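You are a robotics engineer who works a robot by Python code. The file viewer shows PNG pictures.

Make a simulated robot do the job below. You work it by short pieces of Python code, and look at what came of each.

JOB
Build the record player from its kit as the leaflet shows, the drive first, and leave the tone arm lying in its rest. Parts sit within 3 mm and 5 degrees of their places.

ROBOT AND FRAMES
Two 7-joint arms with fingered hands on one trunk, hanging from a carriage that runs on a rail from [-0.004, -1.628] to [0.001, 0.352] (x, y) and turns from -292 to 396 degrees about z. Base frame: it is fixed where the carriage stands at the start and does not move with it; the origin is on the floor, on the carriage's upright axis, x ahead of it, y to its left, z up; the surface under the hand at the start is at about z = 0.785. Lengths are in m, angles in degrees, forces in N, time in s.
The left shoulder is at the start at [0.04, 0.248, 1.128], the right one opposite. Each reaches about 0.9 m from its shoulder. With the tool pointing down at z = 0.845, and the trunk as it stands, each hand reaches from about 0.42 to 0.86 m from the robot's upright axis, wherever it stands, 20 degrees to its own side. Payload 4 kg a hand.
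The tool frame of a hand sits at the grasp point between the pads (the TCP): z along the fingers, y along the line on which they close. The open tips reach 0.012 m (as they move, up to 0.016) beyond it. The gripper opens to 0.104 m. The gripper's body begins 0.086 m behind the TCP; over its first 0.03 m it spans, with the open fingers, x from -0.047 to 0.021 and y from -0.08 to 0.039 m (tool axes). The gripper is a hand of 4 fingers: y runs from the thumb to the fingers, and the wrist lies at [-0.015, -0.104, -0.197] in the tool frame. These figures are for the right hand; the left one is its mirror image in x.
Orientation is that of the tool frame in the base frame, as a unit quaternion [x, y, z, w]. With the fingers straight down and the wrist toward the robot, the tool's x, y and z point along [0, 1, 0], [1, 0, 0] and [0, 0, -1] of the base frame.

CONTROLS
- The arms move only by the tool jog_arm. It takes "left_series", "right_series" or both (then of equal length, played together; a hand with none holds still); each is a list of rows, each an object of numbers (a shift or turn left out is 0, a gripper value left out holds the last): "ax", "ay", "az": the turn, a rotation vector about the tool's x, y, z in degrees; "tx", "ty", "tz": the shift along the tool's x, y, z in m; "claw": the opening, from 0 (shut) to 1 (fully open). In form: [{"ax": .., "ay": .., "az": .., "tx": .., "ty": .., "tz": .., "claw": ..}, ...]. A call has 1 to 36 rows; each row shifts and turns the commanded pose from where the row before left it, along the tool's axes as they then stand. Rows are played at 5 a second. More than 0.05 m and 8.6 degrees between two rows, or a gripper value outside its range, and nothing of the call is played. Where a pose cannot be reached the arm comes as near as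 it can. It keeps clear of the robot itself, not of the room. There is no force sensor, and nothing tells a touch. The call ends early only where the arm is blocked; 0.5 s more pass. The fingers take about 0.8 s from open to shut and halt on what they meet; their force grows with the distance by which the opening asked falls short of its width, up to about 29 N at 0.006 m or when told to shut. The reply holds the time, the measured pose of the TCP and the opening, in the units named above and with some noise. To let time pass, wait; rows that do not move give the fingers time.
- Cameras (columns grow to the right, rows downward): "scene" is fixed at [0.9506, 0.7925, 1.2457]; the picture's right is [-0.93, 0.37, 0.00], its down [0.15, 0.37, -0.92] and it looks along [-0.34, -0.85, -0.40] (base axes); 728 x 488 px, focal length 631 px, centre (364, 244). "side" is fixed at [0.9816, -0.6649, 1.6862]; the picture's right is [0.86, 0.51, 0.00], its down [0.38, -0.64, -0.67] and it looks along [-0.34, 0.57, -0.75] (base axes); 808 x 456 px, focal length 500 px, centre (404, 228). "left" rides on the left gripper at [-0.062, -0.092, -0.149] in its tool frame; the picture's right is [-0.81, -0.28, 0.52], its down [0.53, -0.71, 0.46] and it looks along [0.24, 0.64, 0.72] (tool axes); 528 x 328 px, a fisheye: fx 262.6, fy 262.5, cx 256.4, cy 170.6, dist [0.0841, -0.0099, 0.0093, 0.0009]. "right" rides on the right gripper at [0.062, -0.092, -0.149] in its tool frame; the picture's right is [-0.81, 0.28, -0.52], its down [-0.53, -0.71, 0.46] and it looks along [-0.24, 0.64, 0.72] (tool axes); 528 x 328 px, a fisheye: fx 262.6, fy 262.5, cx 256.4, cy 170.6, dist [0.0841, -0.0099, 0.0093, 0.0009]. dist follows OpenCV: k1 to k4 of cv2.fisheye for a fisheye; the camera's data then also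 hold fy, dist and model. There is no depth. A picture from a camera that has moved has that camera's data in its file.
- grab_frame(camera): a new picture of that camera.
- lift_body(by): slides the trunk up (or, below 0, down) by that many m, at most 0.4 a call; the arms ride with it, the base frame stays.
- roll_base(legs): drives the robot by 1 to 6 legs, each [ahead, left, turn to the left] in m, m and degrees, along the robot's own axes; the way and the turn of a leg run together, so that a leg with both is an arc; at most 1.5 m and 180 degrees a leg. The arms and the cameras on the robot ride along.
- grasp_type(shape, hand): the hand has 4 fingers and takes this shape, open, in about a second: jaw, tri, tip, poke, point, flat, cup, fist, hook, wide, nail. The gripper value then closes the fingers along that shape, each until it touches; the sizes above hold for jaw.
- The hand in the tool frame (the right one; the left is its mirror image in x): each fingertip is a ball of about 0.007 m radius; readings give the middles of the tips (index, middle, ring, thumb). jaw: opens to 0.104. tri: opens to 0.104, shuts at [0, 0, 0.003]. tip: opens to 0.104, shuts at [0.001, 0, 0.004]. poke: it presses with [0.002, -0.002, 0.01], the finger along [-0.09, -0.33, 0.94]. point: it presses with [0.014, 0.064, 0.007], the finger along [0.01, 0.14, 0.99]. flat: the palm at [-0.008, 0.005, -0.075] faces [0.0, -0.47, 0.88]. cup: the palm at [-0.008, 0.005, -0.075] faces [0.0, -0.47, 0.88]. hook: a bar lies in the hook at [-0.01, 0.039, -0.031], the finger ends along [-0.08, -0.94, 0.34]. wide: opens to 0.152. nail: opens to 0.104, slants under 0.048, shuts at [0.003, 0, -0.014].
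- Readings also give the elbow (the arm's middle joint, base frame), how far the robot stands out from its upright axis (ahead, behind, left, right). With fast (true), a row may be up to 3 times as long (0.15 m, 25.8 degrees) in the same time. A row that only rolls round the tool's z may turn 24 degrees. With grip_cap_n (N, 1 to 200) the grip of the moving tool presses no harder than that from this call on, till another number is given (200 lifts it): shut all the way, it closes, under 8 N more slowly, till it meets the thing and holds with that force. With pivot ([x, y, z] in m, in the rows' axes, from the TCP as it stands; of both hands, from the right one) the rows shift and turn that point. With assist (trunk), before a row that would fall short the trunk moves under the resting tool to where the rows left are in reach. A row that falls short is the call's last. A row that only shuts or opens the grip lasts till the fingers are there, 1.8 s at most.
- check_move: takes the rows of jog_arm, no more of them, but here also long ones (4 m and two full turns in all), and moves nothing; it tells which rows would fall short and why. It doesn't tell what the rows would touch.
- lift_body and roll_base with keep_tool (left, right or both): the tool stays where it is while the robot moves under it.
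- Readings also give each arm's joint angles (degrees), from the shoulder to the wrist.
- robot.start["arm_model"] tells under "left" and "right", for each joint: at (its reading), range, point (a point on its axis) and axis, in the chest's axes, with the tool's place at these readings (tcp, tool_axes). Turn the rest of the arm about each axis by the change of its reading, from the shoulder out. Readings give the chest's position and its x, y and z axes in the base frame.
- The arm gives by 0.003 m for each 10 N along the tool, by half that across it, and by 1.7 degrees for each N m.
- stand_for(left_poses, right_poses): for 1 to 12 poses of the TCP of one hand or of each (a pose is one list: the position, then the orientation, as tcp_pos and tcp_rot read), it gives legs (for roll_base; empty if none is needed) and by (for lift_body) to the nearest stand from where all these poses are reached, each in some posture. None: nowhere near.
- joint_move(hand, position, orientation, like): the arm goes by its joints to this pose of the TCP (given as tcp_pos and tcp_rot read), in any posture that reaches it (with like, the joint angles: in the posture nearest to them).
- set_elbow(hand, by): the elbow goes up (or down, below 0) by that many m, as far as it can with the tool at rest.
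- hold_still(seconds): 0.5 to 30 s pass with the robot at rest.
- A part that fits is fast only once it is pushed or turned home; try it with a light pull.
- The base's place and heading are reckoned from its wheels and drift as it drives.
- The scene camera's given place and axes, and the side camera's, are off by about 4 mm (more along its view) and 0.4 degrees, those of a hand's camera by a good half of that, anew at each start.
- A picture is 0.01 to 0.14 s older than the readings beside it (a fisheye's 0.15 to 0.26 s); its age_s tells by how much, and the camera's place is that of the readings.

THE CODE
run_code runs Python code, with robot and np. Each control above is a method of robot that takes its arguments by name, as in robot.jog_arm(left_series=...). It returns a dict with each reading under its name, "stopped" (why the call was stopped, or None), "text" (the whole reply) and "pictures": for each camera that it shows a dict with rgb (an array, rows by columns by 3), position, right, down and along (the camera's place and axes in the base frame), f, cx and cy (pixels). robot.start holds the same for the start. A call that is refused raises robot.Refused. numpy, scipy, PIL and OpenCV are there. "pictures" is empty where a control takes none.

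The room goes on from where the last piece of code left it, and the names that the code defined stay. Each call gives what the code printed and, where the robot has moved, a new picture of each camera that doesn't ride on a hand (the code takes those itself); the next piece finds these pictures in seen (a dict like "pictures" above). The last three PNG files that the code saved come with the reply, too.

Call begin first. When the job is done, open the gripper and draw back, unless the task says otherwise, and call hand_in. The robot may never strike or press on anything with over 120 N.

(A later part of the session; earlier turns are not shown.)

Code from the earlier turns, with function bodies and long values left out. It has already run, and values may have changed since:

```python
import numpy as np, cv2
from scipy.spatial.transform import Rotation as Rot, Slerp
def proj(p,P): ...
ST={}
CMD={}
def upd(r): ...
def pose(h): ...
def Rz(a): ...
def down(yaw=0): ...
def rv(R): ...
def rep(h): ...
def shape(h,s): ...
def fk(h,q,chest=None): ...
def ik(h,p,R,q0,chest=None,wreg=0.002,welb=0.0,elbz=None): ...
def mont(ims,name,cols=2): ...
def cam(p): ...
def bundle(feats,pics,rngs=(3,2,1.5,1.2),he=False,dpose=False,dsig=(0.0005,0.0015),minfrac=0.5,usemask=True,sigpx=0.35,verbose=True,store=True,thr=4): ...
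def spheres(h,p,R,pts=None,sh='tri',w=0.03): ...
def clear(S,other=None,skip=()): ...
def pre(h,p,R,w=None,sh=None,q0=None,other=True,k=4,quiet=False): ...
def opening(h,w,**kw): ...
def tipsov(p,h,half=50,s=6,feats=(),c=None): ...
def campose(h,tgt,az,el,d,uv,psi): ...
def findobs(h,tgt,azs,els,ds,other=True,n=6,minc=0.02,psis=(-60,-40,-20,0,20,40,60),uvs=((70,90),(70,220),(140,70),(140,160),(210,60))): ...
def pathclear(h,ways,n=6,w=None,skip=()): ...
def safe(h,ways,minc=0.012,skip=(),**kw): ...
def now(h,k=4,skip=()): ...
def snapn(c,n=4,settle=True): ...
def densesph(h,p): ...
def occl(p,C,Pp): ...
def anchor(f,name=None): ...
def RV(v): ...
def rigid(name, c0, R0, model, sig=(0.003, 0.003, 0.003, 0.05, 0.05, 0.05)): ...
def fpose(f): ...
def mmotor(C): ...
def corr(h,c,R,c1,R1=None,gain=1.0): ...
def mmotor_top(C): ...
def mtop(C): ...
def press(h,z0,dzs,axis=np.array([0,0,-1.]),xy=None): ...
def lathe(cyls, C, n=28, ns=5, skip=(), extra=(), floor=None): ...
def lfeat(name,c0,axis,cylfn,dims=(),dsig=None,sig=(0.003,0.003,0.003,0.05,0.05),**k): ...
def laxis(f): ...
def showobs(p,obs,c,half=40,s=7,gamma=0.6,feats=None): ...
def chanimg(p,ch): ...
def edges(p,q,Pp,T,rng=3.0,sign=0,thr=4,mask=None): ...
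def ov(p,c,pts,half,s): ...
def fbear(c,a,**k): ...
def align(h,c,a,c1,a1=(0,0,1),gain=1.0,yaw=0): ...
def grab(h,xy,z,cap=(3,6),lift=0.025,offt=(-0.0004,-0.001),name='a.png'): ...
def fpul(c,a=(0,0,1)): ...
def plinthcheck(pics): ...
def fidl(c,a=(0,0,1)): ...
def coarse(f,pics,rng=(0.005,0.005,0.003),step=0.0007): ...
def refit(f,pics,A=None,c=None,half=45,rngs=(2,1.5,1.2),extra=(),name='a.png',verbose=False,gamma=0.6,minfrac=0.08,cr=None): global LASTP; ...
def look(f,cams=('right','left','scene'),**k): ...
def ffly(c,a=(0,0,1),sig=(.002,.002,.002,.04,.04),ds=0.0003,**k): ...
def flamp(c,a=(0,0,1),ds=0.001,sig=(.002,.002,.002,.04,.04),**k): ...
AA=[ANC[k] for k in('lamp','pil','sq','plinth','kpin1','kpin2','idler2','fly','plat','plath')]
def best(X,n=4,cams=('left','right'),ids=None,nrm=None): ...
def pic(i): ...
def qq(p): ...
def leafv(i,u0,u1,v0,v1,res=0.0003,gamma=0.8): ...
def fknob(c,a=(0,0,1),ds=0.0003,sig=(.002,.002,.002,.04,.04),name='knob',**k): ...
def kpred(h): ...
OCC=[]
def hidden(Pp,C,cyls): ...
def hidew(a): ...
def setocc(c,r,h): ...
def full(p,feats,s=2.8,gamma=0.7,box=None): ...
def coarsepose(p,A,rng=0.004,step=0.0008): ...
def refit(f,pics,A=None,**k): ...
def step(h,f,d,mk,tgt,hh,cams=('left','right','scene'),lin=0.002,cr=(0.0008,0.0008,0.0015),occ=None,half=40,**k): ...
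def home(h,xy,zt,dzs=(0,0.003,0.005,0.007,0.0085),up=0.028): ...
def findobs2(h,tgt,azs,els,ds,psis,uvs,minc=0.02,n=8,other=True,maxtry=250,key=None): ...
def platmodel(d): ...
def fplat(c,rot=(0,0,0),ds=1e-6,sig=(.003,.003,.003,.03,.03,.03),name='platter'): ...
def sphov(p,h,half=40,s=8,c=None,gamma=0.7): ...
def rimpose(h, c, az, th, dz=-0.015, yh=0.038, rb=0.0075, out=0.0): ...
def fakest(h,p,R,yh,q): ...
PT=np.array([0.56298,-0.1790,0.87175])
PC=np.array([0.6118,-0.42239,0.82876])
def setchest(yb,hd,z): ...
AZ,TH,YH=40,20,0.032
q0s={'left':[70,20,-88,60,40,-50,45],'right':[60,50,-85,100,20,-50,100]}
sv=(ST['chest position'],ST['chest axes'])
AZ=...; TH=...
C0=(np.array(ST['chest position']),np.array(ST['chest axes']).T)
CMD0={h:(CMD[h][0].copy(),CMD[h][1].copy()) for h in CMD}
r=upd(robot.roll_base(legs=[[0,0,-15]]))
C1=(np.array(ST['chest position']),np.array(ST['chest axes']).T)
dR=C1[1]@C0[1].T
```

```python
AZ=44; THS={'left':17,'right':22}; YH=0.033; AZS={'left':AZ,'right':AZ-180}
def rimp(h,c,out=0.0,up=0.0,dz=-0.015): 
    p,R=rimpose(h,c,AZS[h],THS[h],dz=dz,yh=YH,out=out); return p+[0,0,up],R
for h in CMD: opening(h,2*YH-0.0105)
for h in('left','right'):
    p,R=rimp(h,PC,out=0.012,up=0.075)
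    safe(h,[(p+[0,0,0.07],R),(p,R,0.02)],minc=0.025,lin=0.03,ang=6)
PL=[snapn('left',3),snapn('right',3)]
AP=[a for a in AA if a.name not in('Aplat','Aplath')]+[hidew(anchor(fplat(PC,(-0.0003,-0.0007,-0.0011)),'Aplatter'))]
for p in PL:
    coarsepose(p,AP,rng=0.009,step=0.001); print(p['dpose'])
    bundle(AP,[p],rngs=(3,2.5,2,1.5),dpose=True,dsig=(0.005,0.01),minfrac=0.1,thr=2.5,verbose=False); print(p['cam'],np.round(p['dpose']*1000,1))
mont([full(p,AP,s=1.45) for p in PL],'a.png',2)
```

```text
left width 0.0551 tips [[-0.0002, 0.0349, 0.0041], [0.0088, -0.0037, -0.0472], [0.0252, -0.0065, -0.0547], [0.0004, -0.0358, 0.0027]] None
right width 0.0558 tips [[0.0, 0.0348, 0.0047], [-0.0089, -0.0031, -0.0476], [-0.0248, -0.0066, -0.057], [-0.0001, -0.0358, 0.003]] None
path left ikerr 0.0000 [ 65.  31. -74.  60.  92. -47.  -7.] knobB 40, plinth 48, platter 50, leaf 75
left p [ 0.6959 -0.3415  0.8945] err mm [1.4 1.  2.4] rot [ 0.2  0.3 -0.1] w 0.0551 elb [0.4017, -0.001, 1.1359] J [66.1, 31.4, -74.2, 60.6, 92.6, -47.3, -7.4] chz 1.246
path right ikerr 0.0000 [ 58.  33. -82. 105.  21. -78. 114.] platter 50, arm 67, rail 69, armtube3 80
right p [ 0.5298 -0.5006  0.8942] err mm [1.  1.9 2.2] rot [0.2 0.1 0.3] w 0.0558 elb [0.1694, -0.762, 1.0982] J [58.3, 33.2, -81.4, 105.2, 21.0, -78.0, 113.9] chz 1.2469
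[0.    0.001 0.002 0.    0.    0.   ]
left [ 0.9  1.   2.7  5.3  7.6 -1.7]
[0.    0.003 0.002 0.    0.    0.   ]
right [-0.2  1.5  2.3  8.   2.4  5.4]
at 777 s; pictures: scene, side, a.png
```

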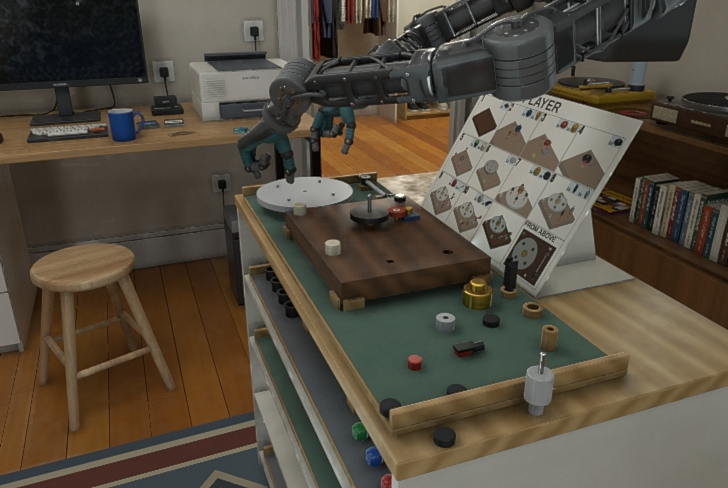

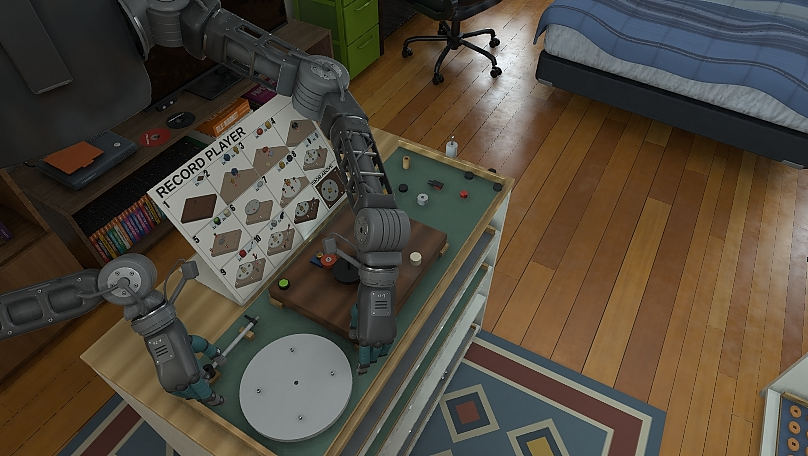

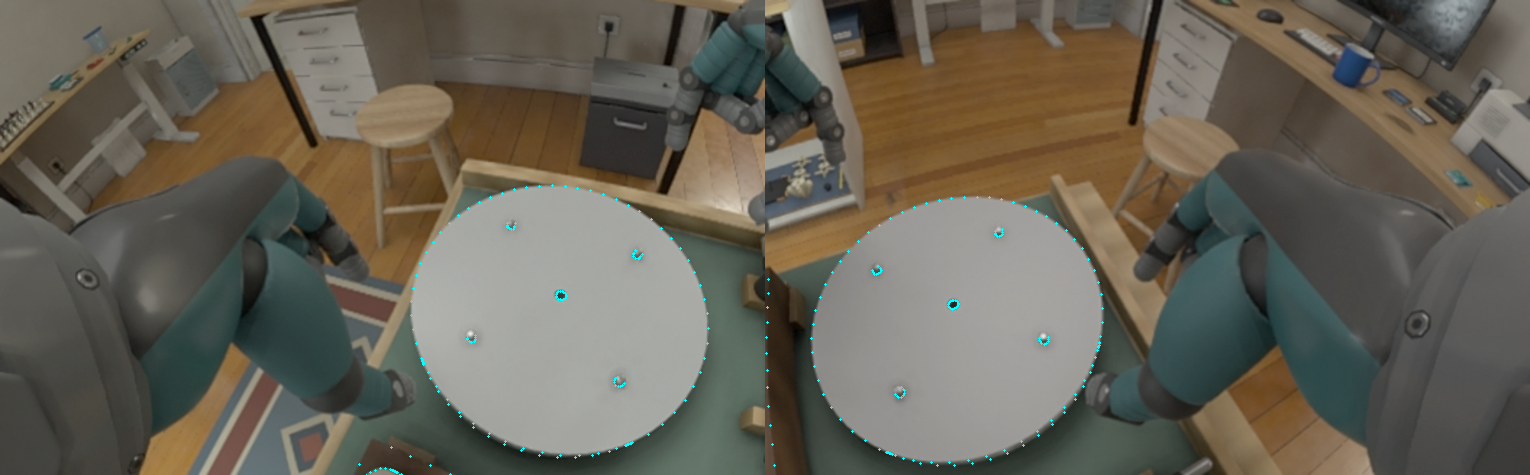

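```python
def absorb(p):
    h=p['cam']; d=p['dpose']; CMD[h]=(CMD[h][0]+d[:3],RV(d[3:])@CMD[h][1])
for p in PL: absorb(p)
def path2(ways,lin=0.015,ang=2,quiet=False,**kw):
    # ways: list of ({'left':(p,R),'right':(p,R)}[,lin])
    rows={h:[] for h in CMD}; T=dict(CMD)
    for w in ways:
        d=w[0] if isinstance(w,tuple) else w; l=w[1] if isinstance(w,tuple) and len(w)>1 else lin
        n=max(1,max(int(np.ceil(max(np.linalg.norm(d[h][0]-T[h][0])/l,np.linalg.norm(rv(T[h][1].T@d[h][1]))/ang)-1e-6)) for h in CMD))
        for h in CMD:
            p,R=T[h]; a=rv(R.T@d[h][1]); dp=(d[h][0]-p)/n; dR=Rot.from_rotvec(a/n,degrees=True).as_matrix()
            for i in range(n):
                t=R.T@dp; rows[h].append(dict(tx=float(t[0]),ty=float(t[1]),tz=float(t[2]),ax=float(a[0]/n),ay=float(a[1]/n),az=float(a[2]/n))); R=R@dR
            T[h]=(np.array(d[h][0],float),d[h][1])
    N=len(rows['left'])
    for i in range(0,N,36):
        r=upd(robot.jog_arm(left_series=rows['left'][i:i+36],right_series=rows['right'][i:i+36],**kw))
        if r['stopped']: print('STOPPED',r['stopped'],r['text']); raise RuntimeError('stopped')
    CMD.update(T)
    if not quiet:
        for h in CMD: rep(h); print('   tips',np.round(np.array(ST[h+'_fingertips'])[[0,3]]*1000,1).tolist())
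def both(c,out=0.0,up=0.0,dz=-0.015): return {h:rimp(h,c,out,up,dz) for h in CMD}
def shift2(d,base=None): 
    base=base or CMD; return {h:(base[h][0]+np.array(d),base[h][1]) for h in CMD}
def legclear(h,r=0.0):
    pts=fk(h,ST[h+'_joint angles'])[2]; t=np.linspace(0,1,30)[:,None]
    S=np.r_[np.c_[pts[5]+t*(pts[3]-pts[5]),np.zeros(30)],np.c_[pts[3]+t*(pts[1]-pts[3]),np.zeros(30)]]; return clear(S)['leaf']
W=[both(PC,0.005,0.11),both(PT,0.005,0.067)]
for h in CMD: pathclear(h,[w[h] for w in W],skip=('other',))
path2([(W[0],0.02)],quiet=True); 
mid={h:((W[0][h][0]+W[1][h][0])/2,W[0][h][1]) for h in CMD}
path2([(mid,0.025)],quiet=True); print([round(legclear(h),3) for h in CMD])
path2([(W[1],0.02)]); print([round(legclear(h),3) for h in CMD])
```

```text
path left ikerr 0.0000 [ 57.  67. -68.  84. 108. -51. -23.] knobB 46, plinth 56, platter 57, fly 66
path right ikerr 0.0000 [  59.   -3.  -86.   94.   16. -100.  125.] leaf 41, platter 57, lamp 66, motor 70
[np.float64(0.142), np.float64(0.141)]
left p [ 0.6393 -0.1038  0.9245] err mm [-1.4  0.2 -2.6] rot [-0.2 -0.2 -0.2] w 0.0551 elb [0.3048, 0.172, 1.1692] J [55.0, 66.7, -65.3, 84.1, 107.8, -50.7, -23.0] chz 1.2475
   tips [[-0.2, 34.9, 4.1], [0.4, -35.8, 2.7]]
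right p [ 0.4845 -0.2539  0.9256] err mm [-0.6  0.3 -1.4] rot [-0.1 -0.3 -0. ] w 0.0558 elb [0.2509, -0.5774, 1.0826] J [58.2, -2.8, -86.2, 93.3, 15.6, -99.9, 125.1] chz 1.2475
   tips [[0.0, 34.8, 4.7], [-0.1, -35.8, 3.0]]
[np.float64(0.145), np.float64(0.091)]
at 781 s; pictures: scene, side
```

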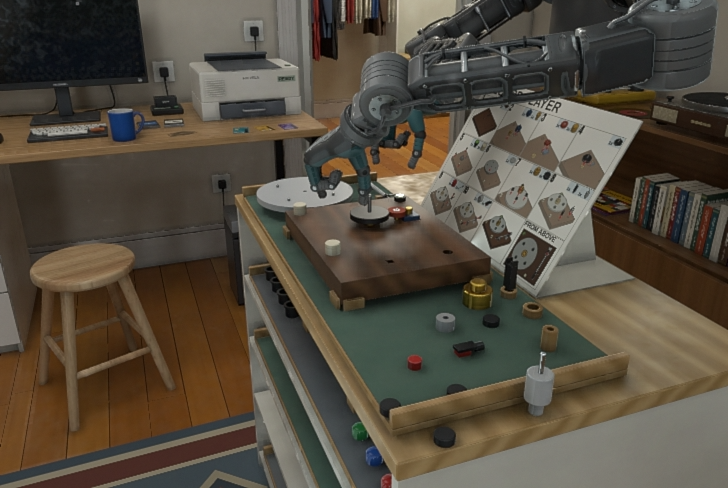

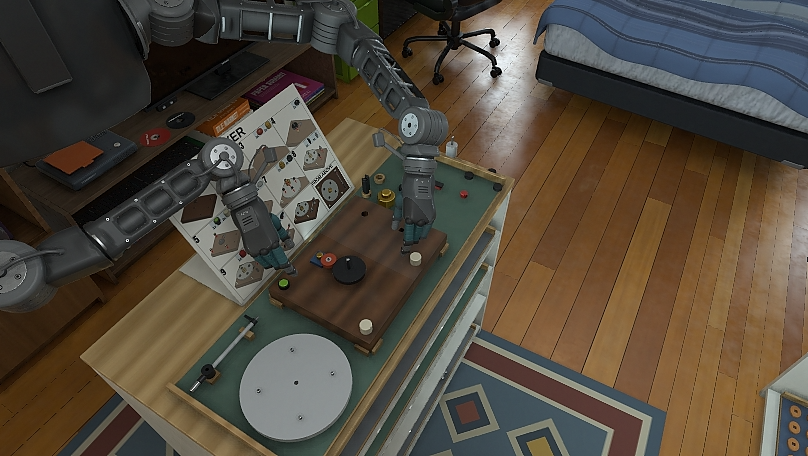

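```python
path2([(both(PT,0.005,0.03),0.008)]); print([round(legclear(h),3) for h in CMD])
AA[:]=[a for a in AA if a.name not in('Aplat','Aplath')]
def fspin(c): return lfeat('spin',c,(0,0,1),lambda d:[(d[0],-d[1],0)],dims=[0.0031,0.0298],dsig=[0.0003,0.0003],sig=(.001,.001,.001,.01,.01),skip=())
f=fspin([0.56298,-0.179,0.8896])
look(f,cams=('left','right','scene','side'),half=30,c=[0.56298,-0.179,0.875]); FSP=f
mont([full(p,AA,s=1.45) for p in LASTP[:2]],'b.png',2)
```

```text
left p [ 0.6405 -0.1027  0.8867] err mm [-0.2  1.3 -3.4] rot [-0.1 -0.  -0. ] w 0.0551 elb [0.3116, 0.1655, 1.1577] J [53.9, 64.9, -68.2, 80.9, 109.6, -47.4, -26.7] chz 1.2463
   tips [[-0.2, 34.9, 4.1], [0.4, -35.8, 2.7]]
right p [ 0.4849 -0.2539  0.8886] err mm [-0.2  0.3 -1.4] rot [-0.1 -0.3 -0. ] w 0.0558 elb [0.2451, -0.5765, 1.0707] J [56.4, -2.6, -89.1, 90.5, 14.0, -96.2, 127.0] chz 1.2463
   tips [[0.0, 34.8, 4.7], [-0.1, -35.8, 3.0]]
[np.float64(0.137), np.float64(0.076)]
spin [ 562.97 -178.84  889.64] axis [-0.0055  0.0062  1.    ] dims [ 3.28 29.55] n [23, 25, 25]
dpose [('left', [0.2, 1.4, -3.4, -0.9, -2.2, -3.0]), ('right', [-0.7, 1.4, -1.3, -0.8, -4.1, -2.9])]
at 783 s; pictures: scene, side, a.png, b.png
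```

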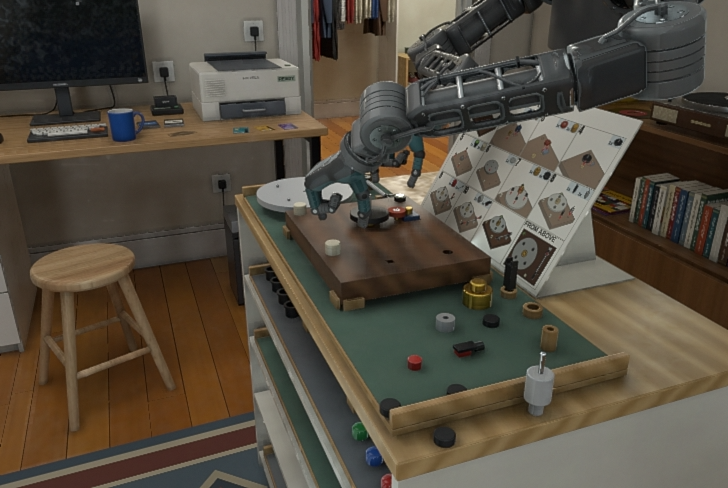

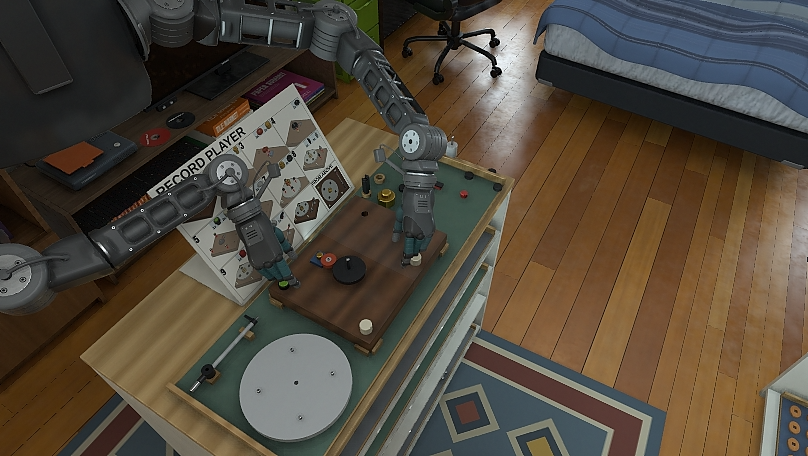

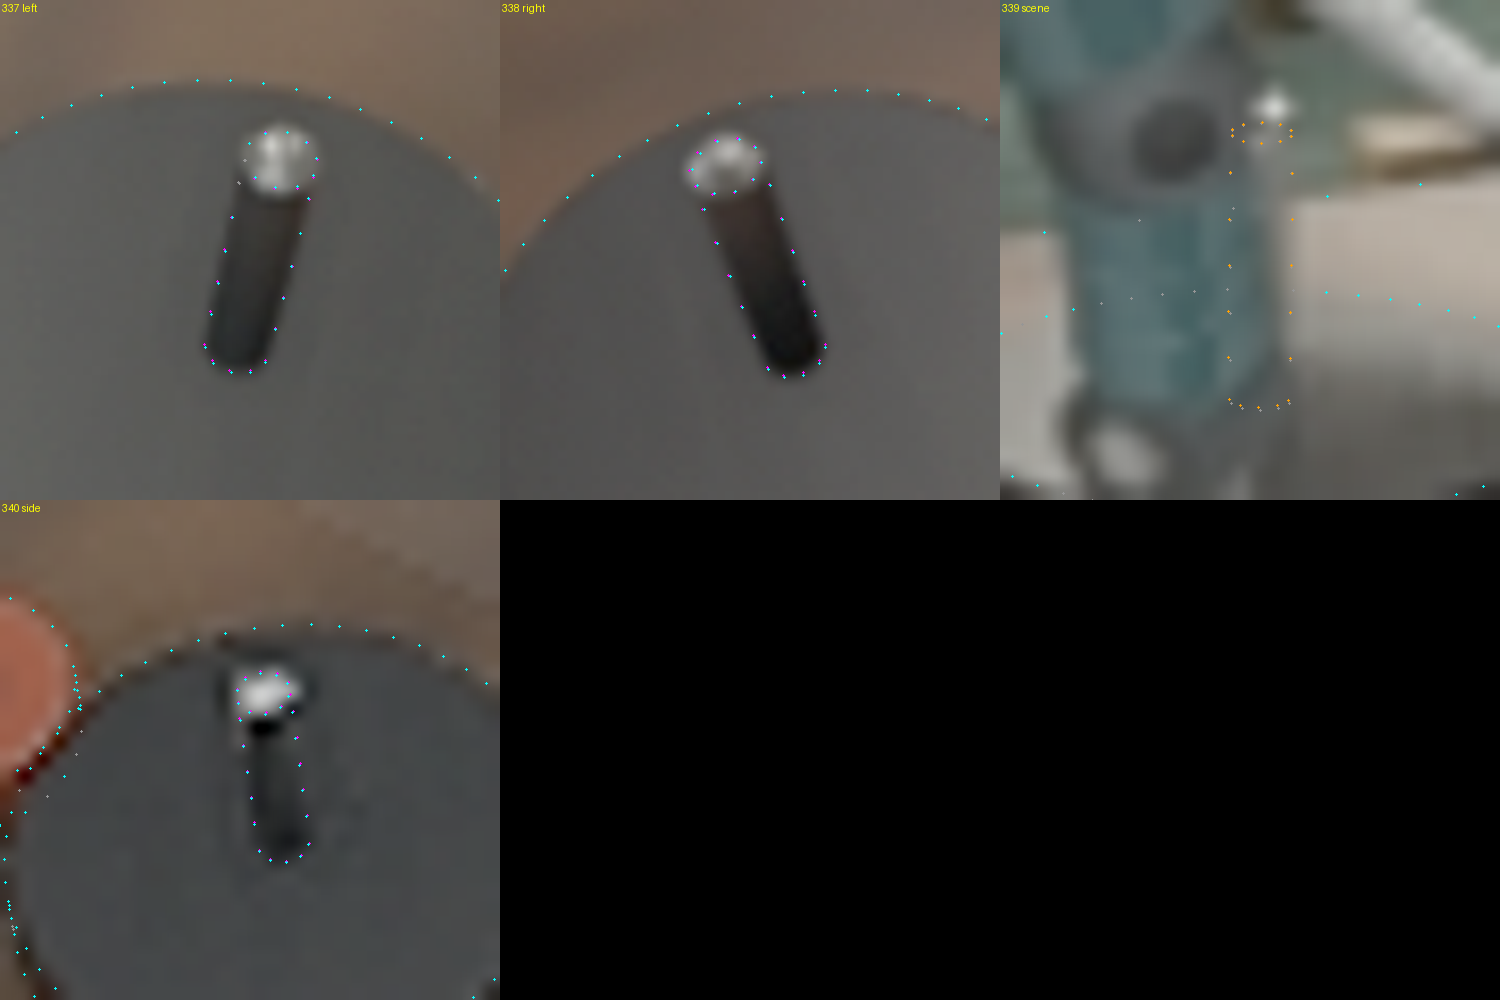

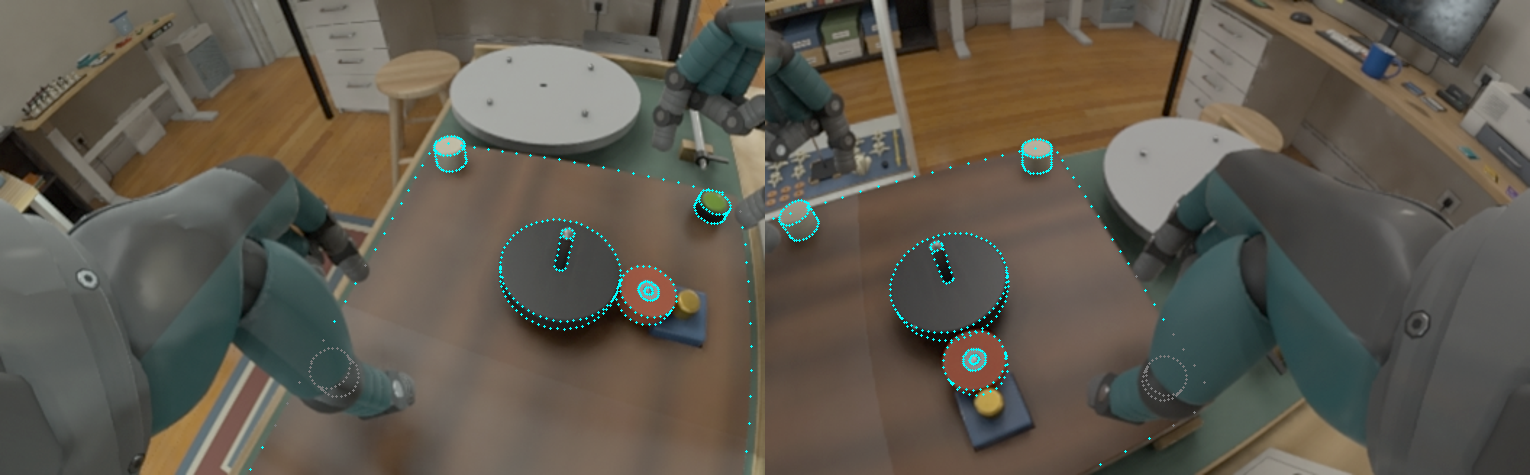

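```python
SP=FSP.x[:3].copy()
W=[both(PT,0.005,0.07),both(PC,0.007,0.113),both(PC,0.007,0.035)]
path2([(W[0],0.012),(W[1],0.025),(W[2],0.015)],quiet=True)
def hcal(A,ab=True,name='a.png',box=None):
    PL=[snapn('left',3),snapn('right',3,settle=False)]
    for p in PL:
        coarsepose(p,A,rng=0.004,step=0.0008)
        bundle(A,[p],rngs=(3,2,1.5),dpose=True,dsig=(0.003,0.004),minfrac=0.1,thr=2.5,verbose=False); print(p['cam'],np.round(p['dpose']*1000,1))
    if name: mont([full(p,A,s=1.45) for p in PL],name,2)
    if ab:
        for p in PL: absorb(p)
    return PL
PL=hcal(AP,name=None)
path2([(both(PC,0.007,0.012),0.006)],quiet=True)
PL=hcal(AP,name=None)
for h in CMD:
    p,R=rimp(h,PC,0.007); cl=clear(densesph(h,fakest(h,p,R,0.035,None)),skip=('platter','table')); print(h,sorted([(round(v*1000),k) for k,v in cl.items()])[:3])
mont([full(p,[],s=1.45) for p in PL],'a.png',2)
```

```text
left [-0.   0.7 -1.1  1.  -0.  -2.7]
right [-0.   0.6 -0.4 -0.7 -4.2  0.6]
left [ 0.4 -0.7  0.6 -6.1  2.6  5.9]
right [-0.6 -0.9  0.3 -0.2 -3.2  1.8]
left [(3, 'plinth'), (9, 'knobB'), (10, 'mat')]
right [(0, 'rail'), (10, 'mat'), (21, 'arm')]
at 790 s; pictures: scene, side, a.png
```

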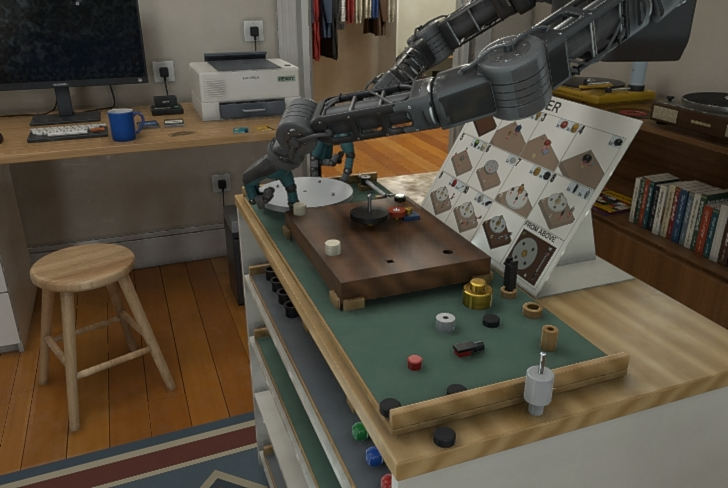

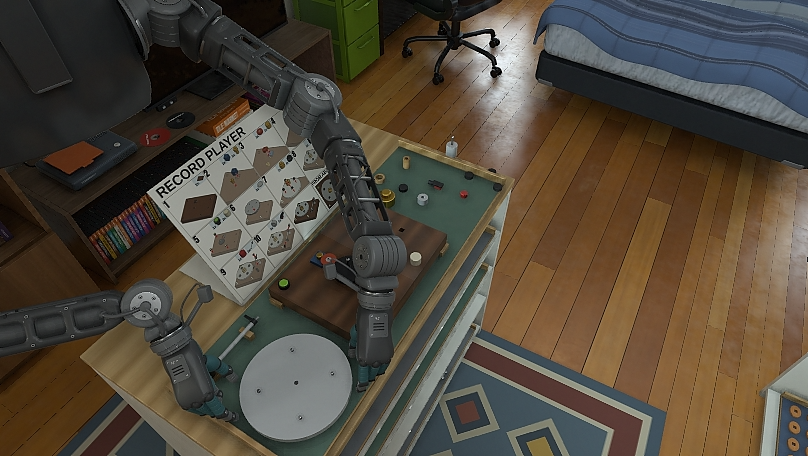

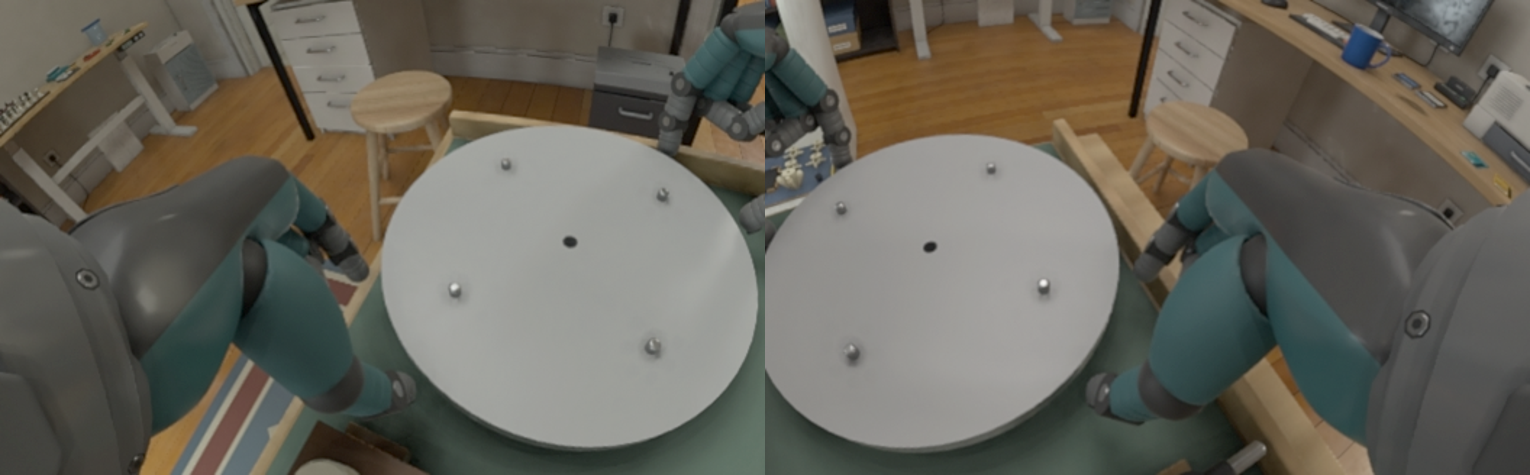

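```python
path2([(both(PC,0.003,0.006),0.003),(both(PC,0.003,0.0),0.002)])
U=np.array([np.cos(np.radians(AZ)),np.sin(np.radians(AZ)),0]); V=np.cross([0,0,1],U)
def status():
    E={h:[] for h in CMD}; T={h:[] for h in CMD}; Rr={h:[] for h in CMD}
    for i in range(2):
        upd(robot.hold_still(seconds=0.5))
        for h in CMD: p,R=pose(h); E[h].append(p-CMD[h][0]); T[h].append(np.array(ST[h+'_fingertips'])[[0,3]]); Rr[h].append(rv(R@CMD[h][1].T))
    for h in CMD:
        e=np.mean(E[h],0); print('  ',h,'err u,v,z',np.round(np.array([e@U,e@V,e[2]])*1000,1),'rot v %.1f'%(np.mean(Rr[h],0)@V),'tips',np.round(np.mean(T[h],0)*1000,1).tolist())
status()
for o in(0.001,-0.0005,-0.002):
    path2([(both(PC,o),0.001)],quiet=True); print('out',o); status()
PL=hcal(AP,ab=False)
```

```text
left p [ 0.6883 -0.3481  0.8162] err mm [ 0.2  0.6 -0.9] rot [-0.1 -0.1 -0.2] w 0.0551 elb [0.3916, -0.0326, 1.1033] J [59.2, 25.8, -72.2, 51.7, 92.8, -42.0, -15.5] chz 1.247
   tips [[-0.2, 34.9, 4.1], [0.4, -35.8, 2.7]]
right p [ 0.5369 -0.4953  0.8163] err mm [ 1.6  0.9 -0.7] rot [0.1 0.2 0.1] w 0.0558 elb [0.1751, -0.7384, 1.0712] J [53.7, 29.0, -85.3, 95.0, 14.7, -70.6, 117.2] chz 1.247
   tips [[0.0, 34.8, 4.7], [-0.1, -35.8, 3.0]]
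   left err u,v,z [ 0.2  0.1 -0.6] rot v -0.1 tips [[-0.2, 34.9, 4.1], [0.4, -35.8, 2.7]]
   right err u,v,z [ 1.8 -0.5 -0.6] rot v 0.0 tips [[0.0, 34.8, 4.7], [-0.1, -35.8, 3.0]]
out 0.001
   left err u,v,z [ 0.2 -1.1 -0.1] rot v -0.1 tips [[-0.2, 34.9, 4.1], [0.4, -35.8, 2.7]]
   right err u,v,z [ 1.2  0.1 -0.2] rot v 0.0 tips [[0.0, 34.8, 4.7], [-0.1, -35.8, 3.0]]
out -0.0005
   left err u,v,z [ 0.3  0.8 -0.7] rot v -0.1 tips [[-0.2, 34.9, 4.1], [0.4, -35.8, 2.7]]
   right err u,v,z [ 1.1 -0.4 -0.2] rot v 0.0 tips [[0.0, 34.8, 4.7], [-0.1, -35.8, 3.0]]
out -0.002
   left err u,v,z [ 0.8 -0.5 -1. ] rot v -0.1 tips [[-0.2, 34.9, 4.1], [0.4, -35.8, 2.7]]
   right err u,v,z [ 0.9 -0.7 -0.7] rot v 0.0 tips [[0.0, 34.8, 4.7], [-0.2, -36.3, 2.9]]
left [ 0.8  0.9 -0.4  2.2 -1.  -3.4]
right [ 0.2  0.2 -0.8  3.   3.   2.3]
at 798 s; pictures: scene, side, a.png
```

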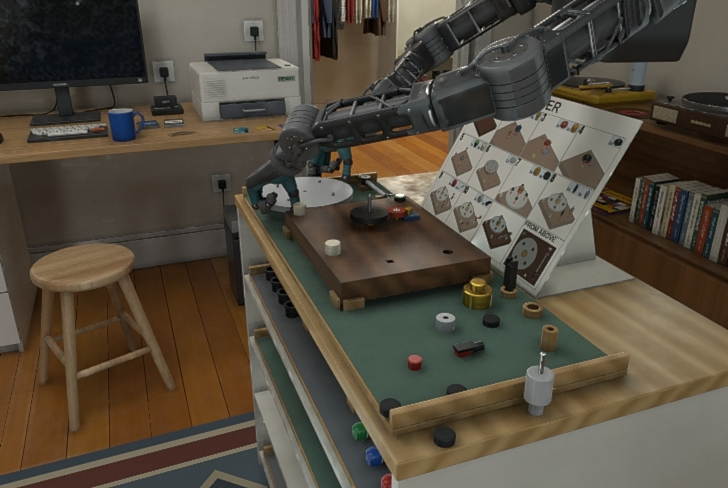

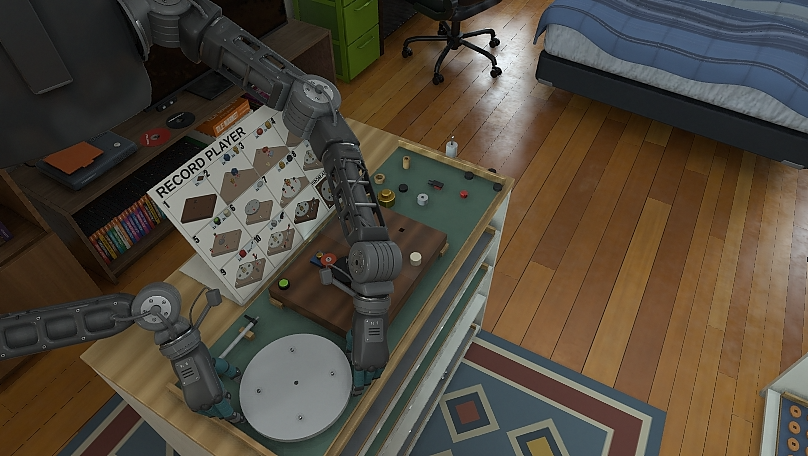

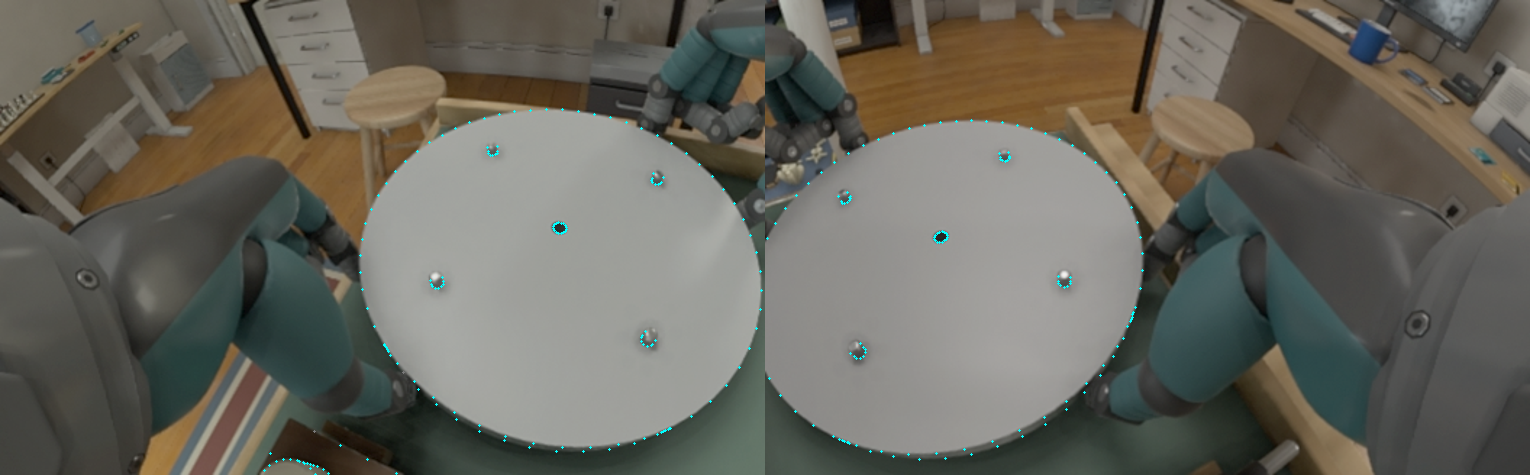

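```python
for o in(-0.0035,-0.005,-0.0065):
    path2([(both(PC,o),0.001)],quiet=True); print('out',o); status()
PL=hcal(AP,ab=False)
```

```text
out -0.0035
   left err u,v,z [-1.2 -0.6 -1.7] rot v -0.1 tips [[-0.1, 33.4, 4.4], [0.8, -32.6, 3.0]]
   right err u,v,z [ 1.1 -0.4 -0.6] rot v 0.2 tips [[-0.4, 34.8, 3.8], [0.0, -35.8, 3.0]]
out -0.005
   left err u,v,z [ 0.3  1.5 -1.8] rot v -0.2 tips [[1.3, 33.0, 4.0], [1.0, -34.6, 3.0]]
   right err u,v,z [-0.1 -0.5 -1.5] rot v 0.2 tips [[0.2, 35.6, 3.5], [-0.3, -35.8, 2.4]]
out -0.0065
   left err u,v,z [ 1.4  1.6 -1.7] rot v -0.1 tips [[1.3, 33.0, 4.0], [0.8, -35.0, 3.2]]
   right err u,v,z [-0.8  0.2 -1.2] rot v 0.3 tips [[-0.4, 34.3, 3.8], [-0.3, -35.8, 2.8]]
left [ 0.7  2.9 -0.7  3.9 -0.4 -0.2]
right [-0.4 -1.  -1.5  2.   4.4  1.9]
at 803 s; pictures: scene, side, a.png
```

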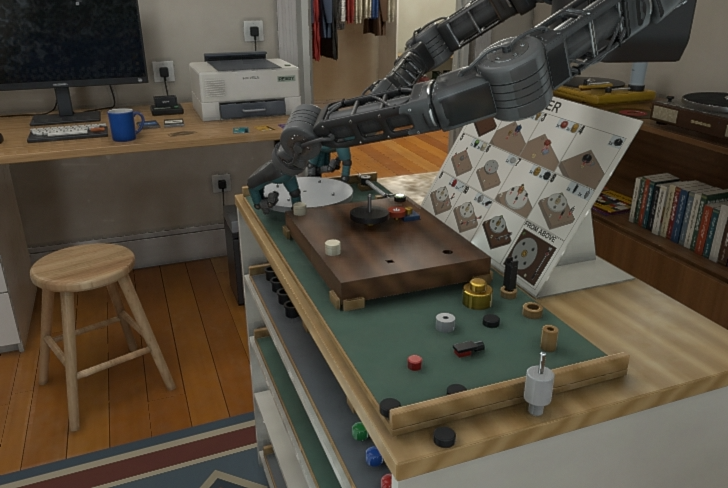

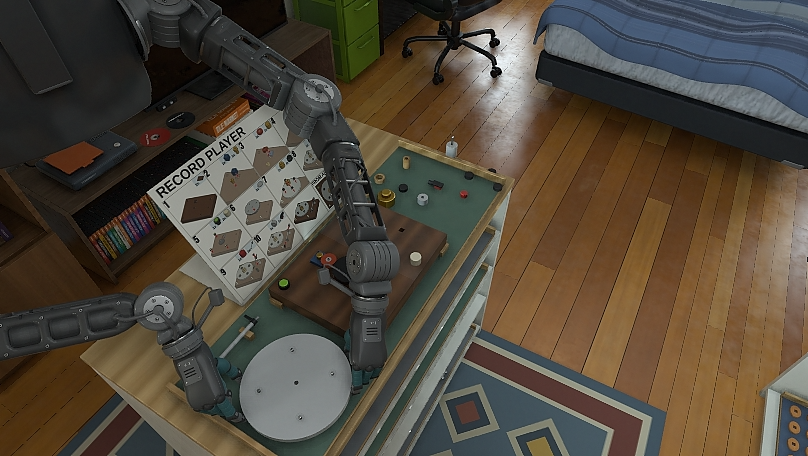

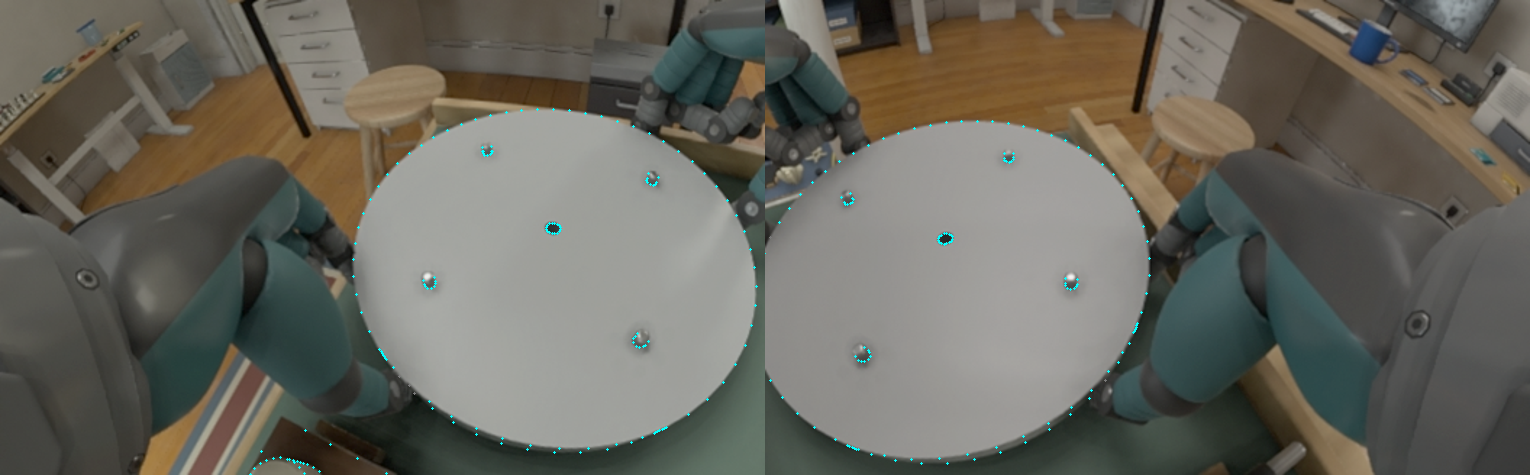

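```python
path2([(both(PC,-0.0075),0.001)],quiet=True); status()
OUT=-0.0075
path2([(shift2([0,0,0.006]),0.001)],quiet=True); status()
AN=[a for a in AA if a.name not in('Afly','Aidler2')]
def platlook(c,rot=(0,0,0),cams=('left','right','scene','side'),A=None,cr=(0.003,0.003,0.004),name='a.png'):
    A=AN if A is None else A
    OCC[:]=[(c[0],c[1],0.103,c[2]-0.0135,c[2]+0.001)]
    PL=[snapn(cm,3,settle=(i==0)) for i,cm in enumerate(cams)]
    return platfit(PL,c,rot,A,cr,name)
def platfit(PL,c,rot,A,cr=(0.003,0.003,0.004),name='a.png'):
    global LASTP
    LASTP=PL; f=fplat(c,rot)
    F=[p for p in PL if p['cam'] in('scene','side')]; Hh=[p for p in PL if p['cam'] in('left','right')]
    if cr is not None: coarse(f,F,cr,0.001)
    bundle([f],F,rngs=(2,1.5,1.2),minfrac=0.05,thr=2.5,verbose=False); print('fixed cams',np.round(f.x[:3]*1000,2),np.round(np.degrees(f.x[3:6]),2))
    for p in Hh: coarsepose(p,A+[anchor(f)],rng=0.005)
    obs=bundle([f]+A,PL,rngs=(3,2,1.5,1.2),dpose=True,dsig=(0.003,0.004),minfrac=0.05,thr=2.5,verbose=False)
    print('all',np.round(f.x[:3]*1000,2),np.round(np.degrees(f.x[3:6]),2),[(p['cam'],np.round(p['dpose']*1000,1).tolist()) for p in Hh])
    print([(o[0]['cam'],o[1].name,int(o[4].sum())) for o in obs])
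    if name:
        ims=[full(p,A+[f],s=1.45) for p in Hh]
        for p in F:
            uv=proj(cam(p),f.x[:3]); ims.append(full(p,A+[f],s=4.25,box=(int(uv[0]-90),int(uv[1]-56),int(uv[0]+90),int(uv[1]+56))))
        mont(ims,name,2)
    return f
f=platlook(PC+[0,0,0.005])
```

```text
left err u,v,z [ 2.2  2.3 -2. ] rot v -0.1 tips [[0.9, 34.4, 3.9], [2.1, -34.3, 3.3]]
   right err u,v,z [-0.6 -1.1 -0.6] rot v 0.3 tips [[-1.7, 34.4, 4.5], [-3.1, -35.5, 3.3]]
   left err u,v,z [ 2.4  1.3 -1.9] rot v -0.2 tips [[0.7, 35.1, 4.7], [2.1, -34.3, 3.3]]
   right err u,v,z [ 0.5  1.  -3.3] rot v 0.5 tips [[-1.7, 34.4, 4.5], [-3.1, -35.5, 3.3]]
fixed cams [ 611.54 -422.05  830.12] [-1.52 -1.03 -0.49]
all [ 611.59 -422.04  830.25] [-1.54 -1.15 -0.59] [('left', [0.6, 3.8, -2.3, 5.5, 0.0, 1.4]), ('right', [-1.4, -0.6, -3.7, -1.8, 7.7, -2.3])]
[('left', 'platter', 123), ('left', 'AknobB', 16), ('right', 'platter', 124), ('scene', 'platter', 101), ('scene', 'Apil', 24), ('scene', 'Asq', 24), ('scene', 'Aplinth', 78), ('scene', 'AknobA', 53), ('scene', 'AknobB', 44), ('scene', 'AlampA', 50), ('side', 'platter', 145), ('side', 'Asq', 24), ('side', 'Aplinth', 55), ('side', 'AknobA', 53), ('side', 'AlampA', 29)]
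at 808 s; pictures: scene, side, a.png
```

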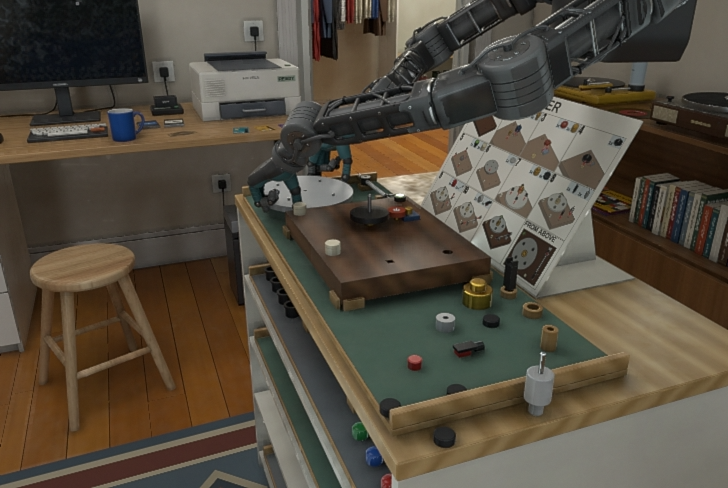

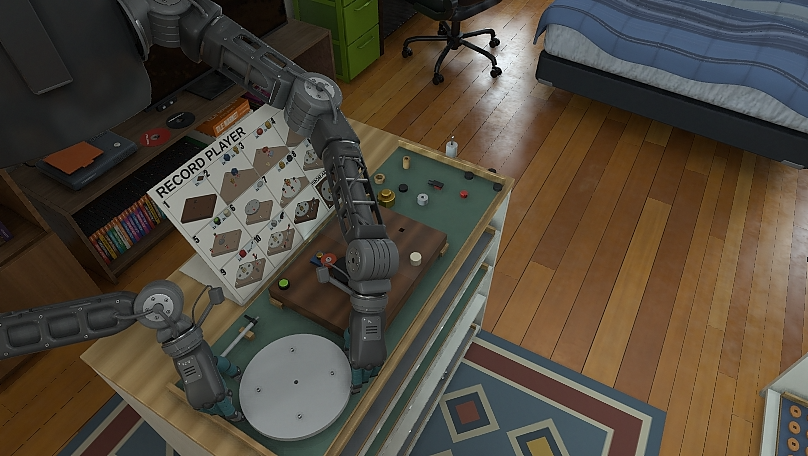

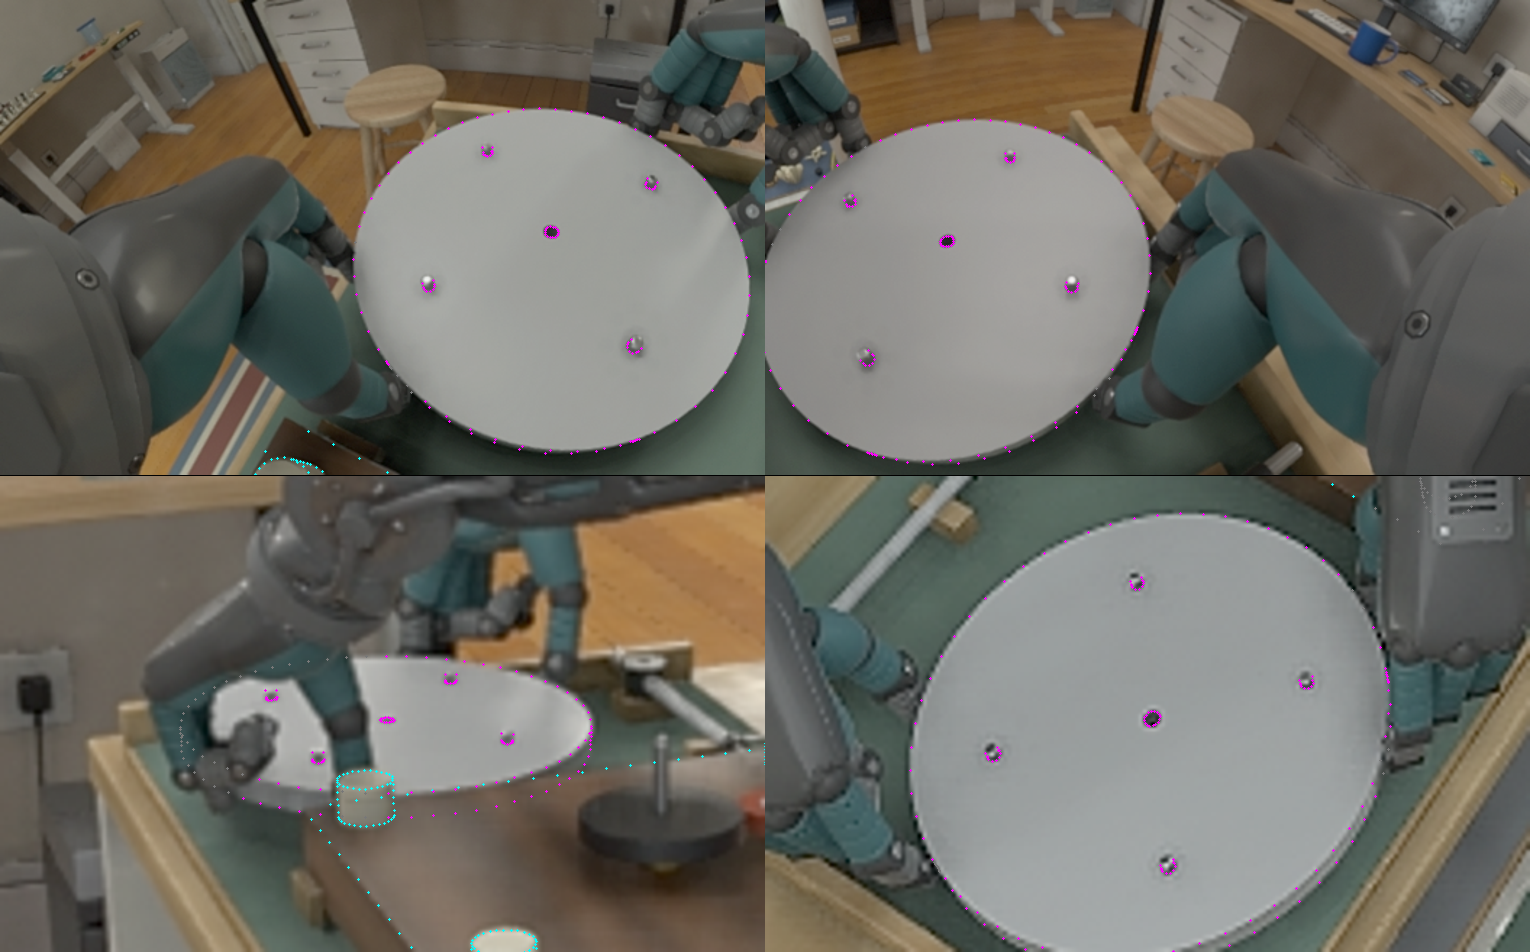

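```python
def squeeze(d):
    path2([({'left':(CMD['left'][0]-U*d,CMD['left'][1]),'right':(CMD['right'][0]+U*d,CMD['right'][1])},0.0005)],quiet=True)
squeeze(0.0015); status()
path2([(shift2([0,0,0.004]),0.001)],quiet=True); status()
f=platlook(f.x[:3]+[0,0,0.003],f.x[3:6])
```

```text
left err u,v,z [ 3.6  1.5 -2.1] rot v -0.2 tips [[0.7, 35.1, 4.7], [2.3, -35.9, 3.8]]
   right err u,v,z [-1.6  1.  -2.5] rot v 0.6 tips [[-1.7, 34.9, 4.5], [-4.4, -36.8, 2.7]]
   left err u,v,z [ 4.   1.5 -2.5] rot v -0.2 tips [[1.9, 35.4, 4.4], [2.9, -36.4, 3.2]]
   right err u,v,z [-0.9 -0.  -3.9] rot v 0.7 tips [[-1.7, 34.9, 4.5], [-2.0, -35.4, 2.8]]
fixed cams [ 610.95 -421.69  832.75] [-3.31 -3.43 -0.61]
all [ 611.   -421.7   832.85] [-3.34 -3.51 -0.58] [('left', [1.0, 4.4, -1.6, 5.8, -1.9, 4.5]), ('right', [-1.4, -1.3, -3.5, -3.7, 7.4, -7.1])]
[('left', 'platter', 127), ('left', 'Aplinth', 4), ('left', 'AknobB', 15), ('right', 'platter', 121), ('scene', 'platter', 104), ('scene', 'Apil', 24), ('scene', 'Asq', 24), ('scene', 'Aplinth', 78), ('scene', 'AknobA', 53), ('scene', 'AknobB', 42), ('scene', 'AlampA', 50), ('side', 'platter', 142), ('side', 'Asq', 24), ('side', 'Aplinth', 54), ('side', 'AknobA', 53), ('side', 'AlampA', 29)]
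at 813 s; pictures: scene, side, a.png
```

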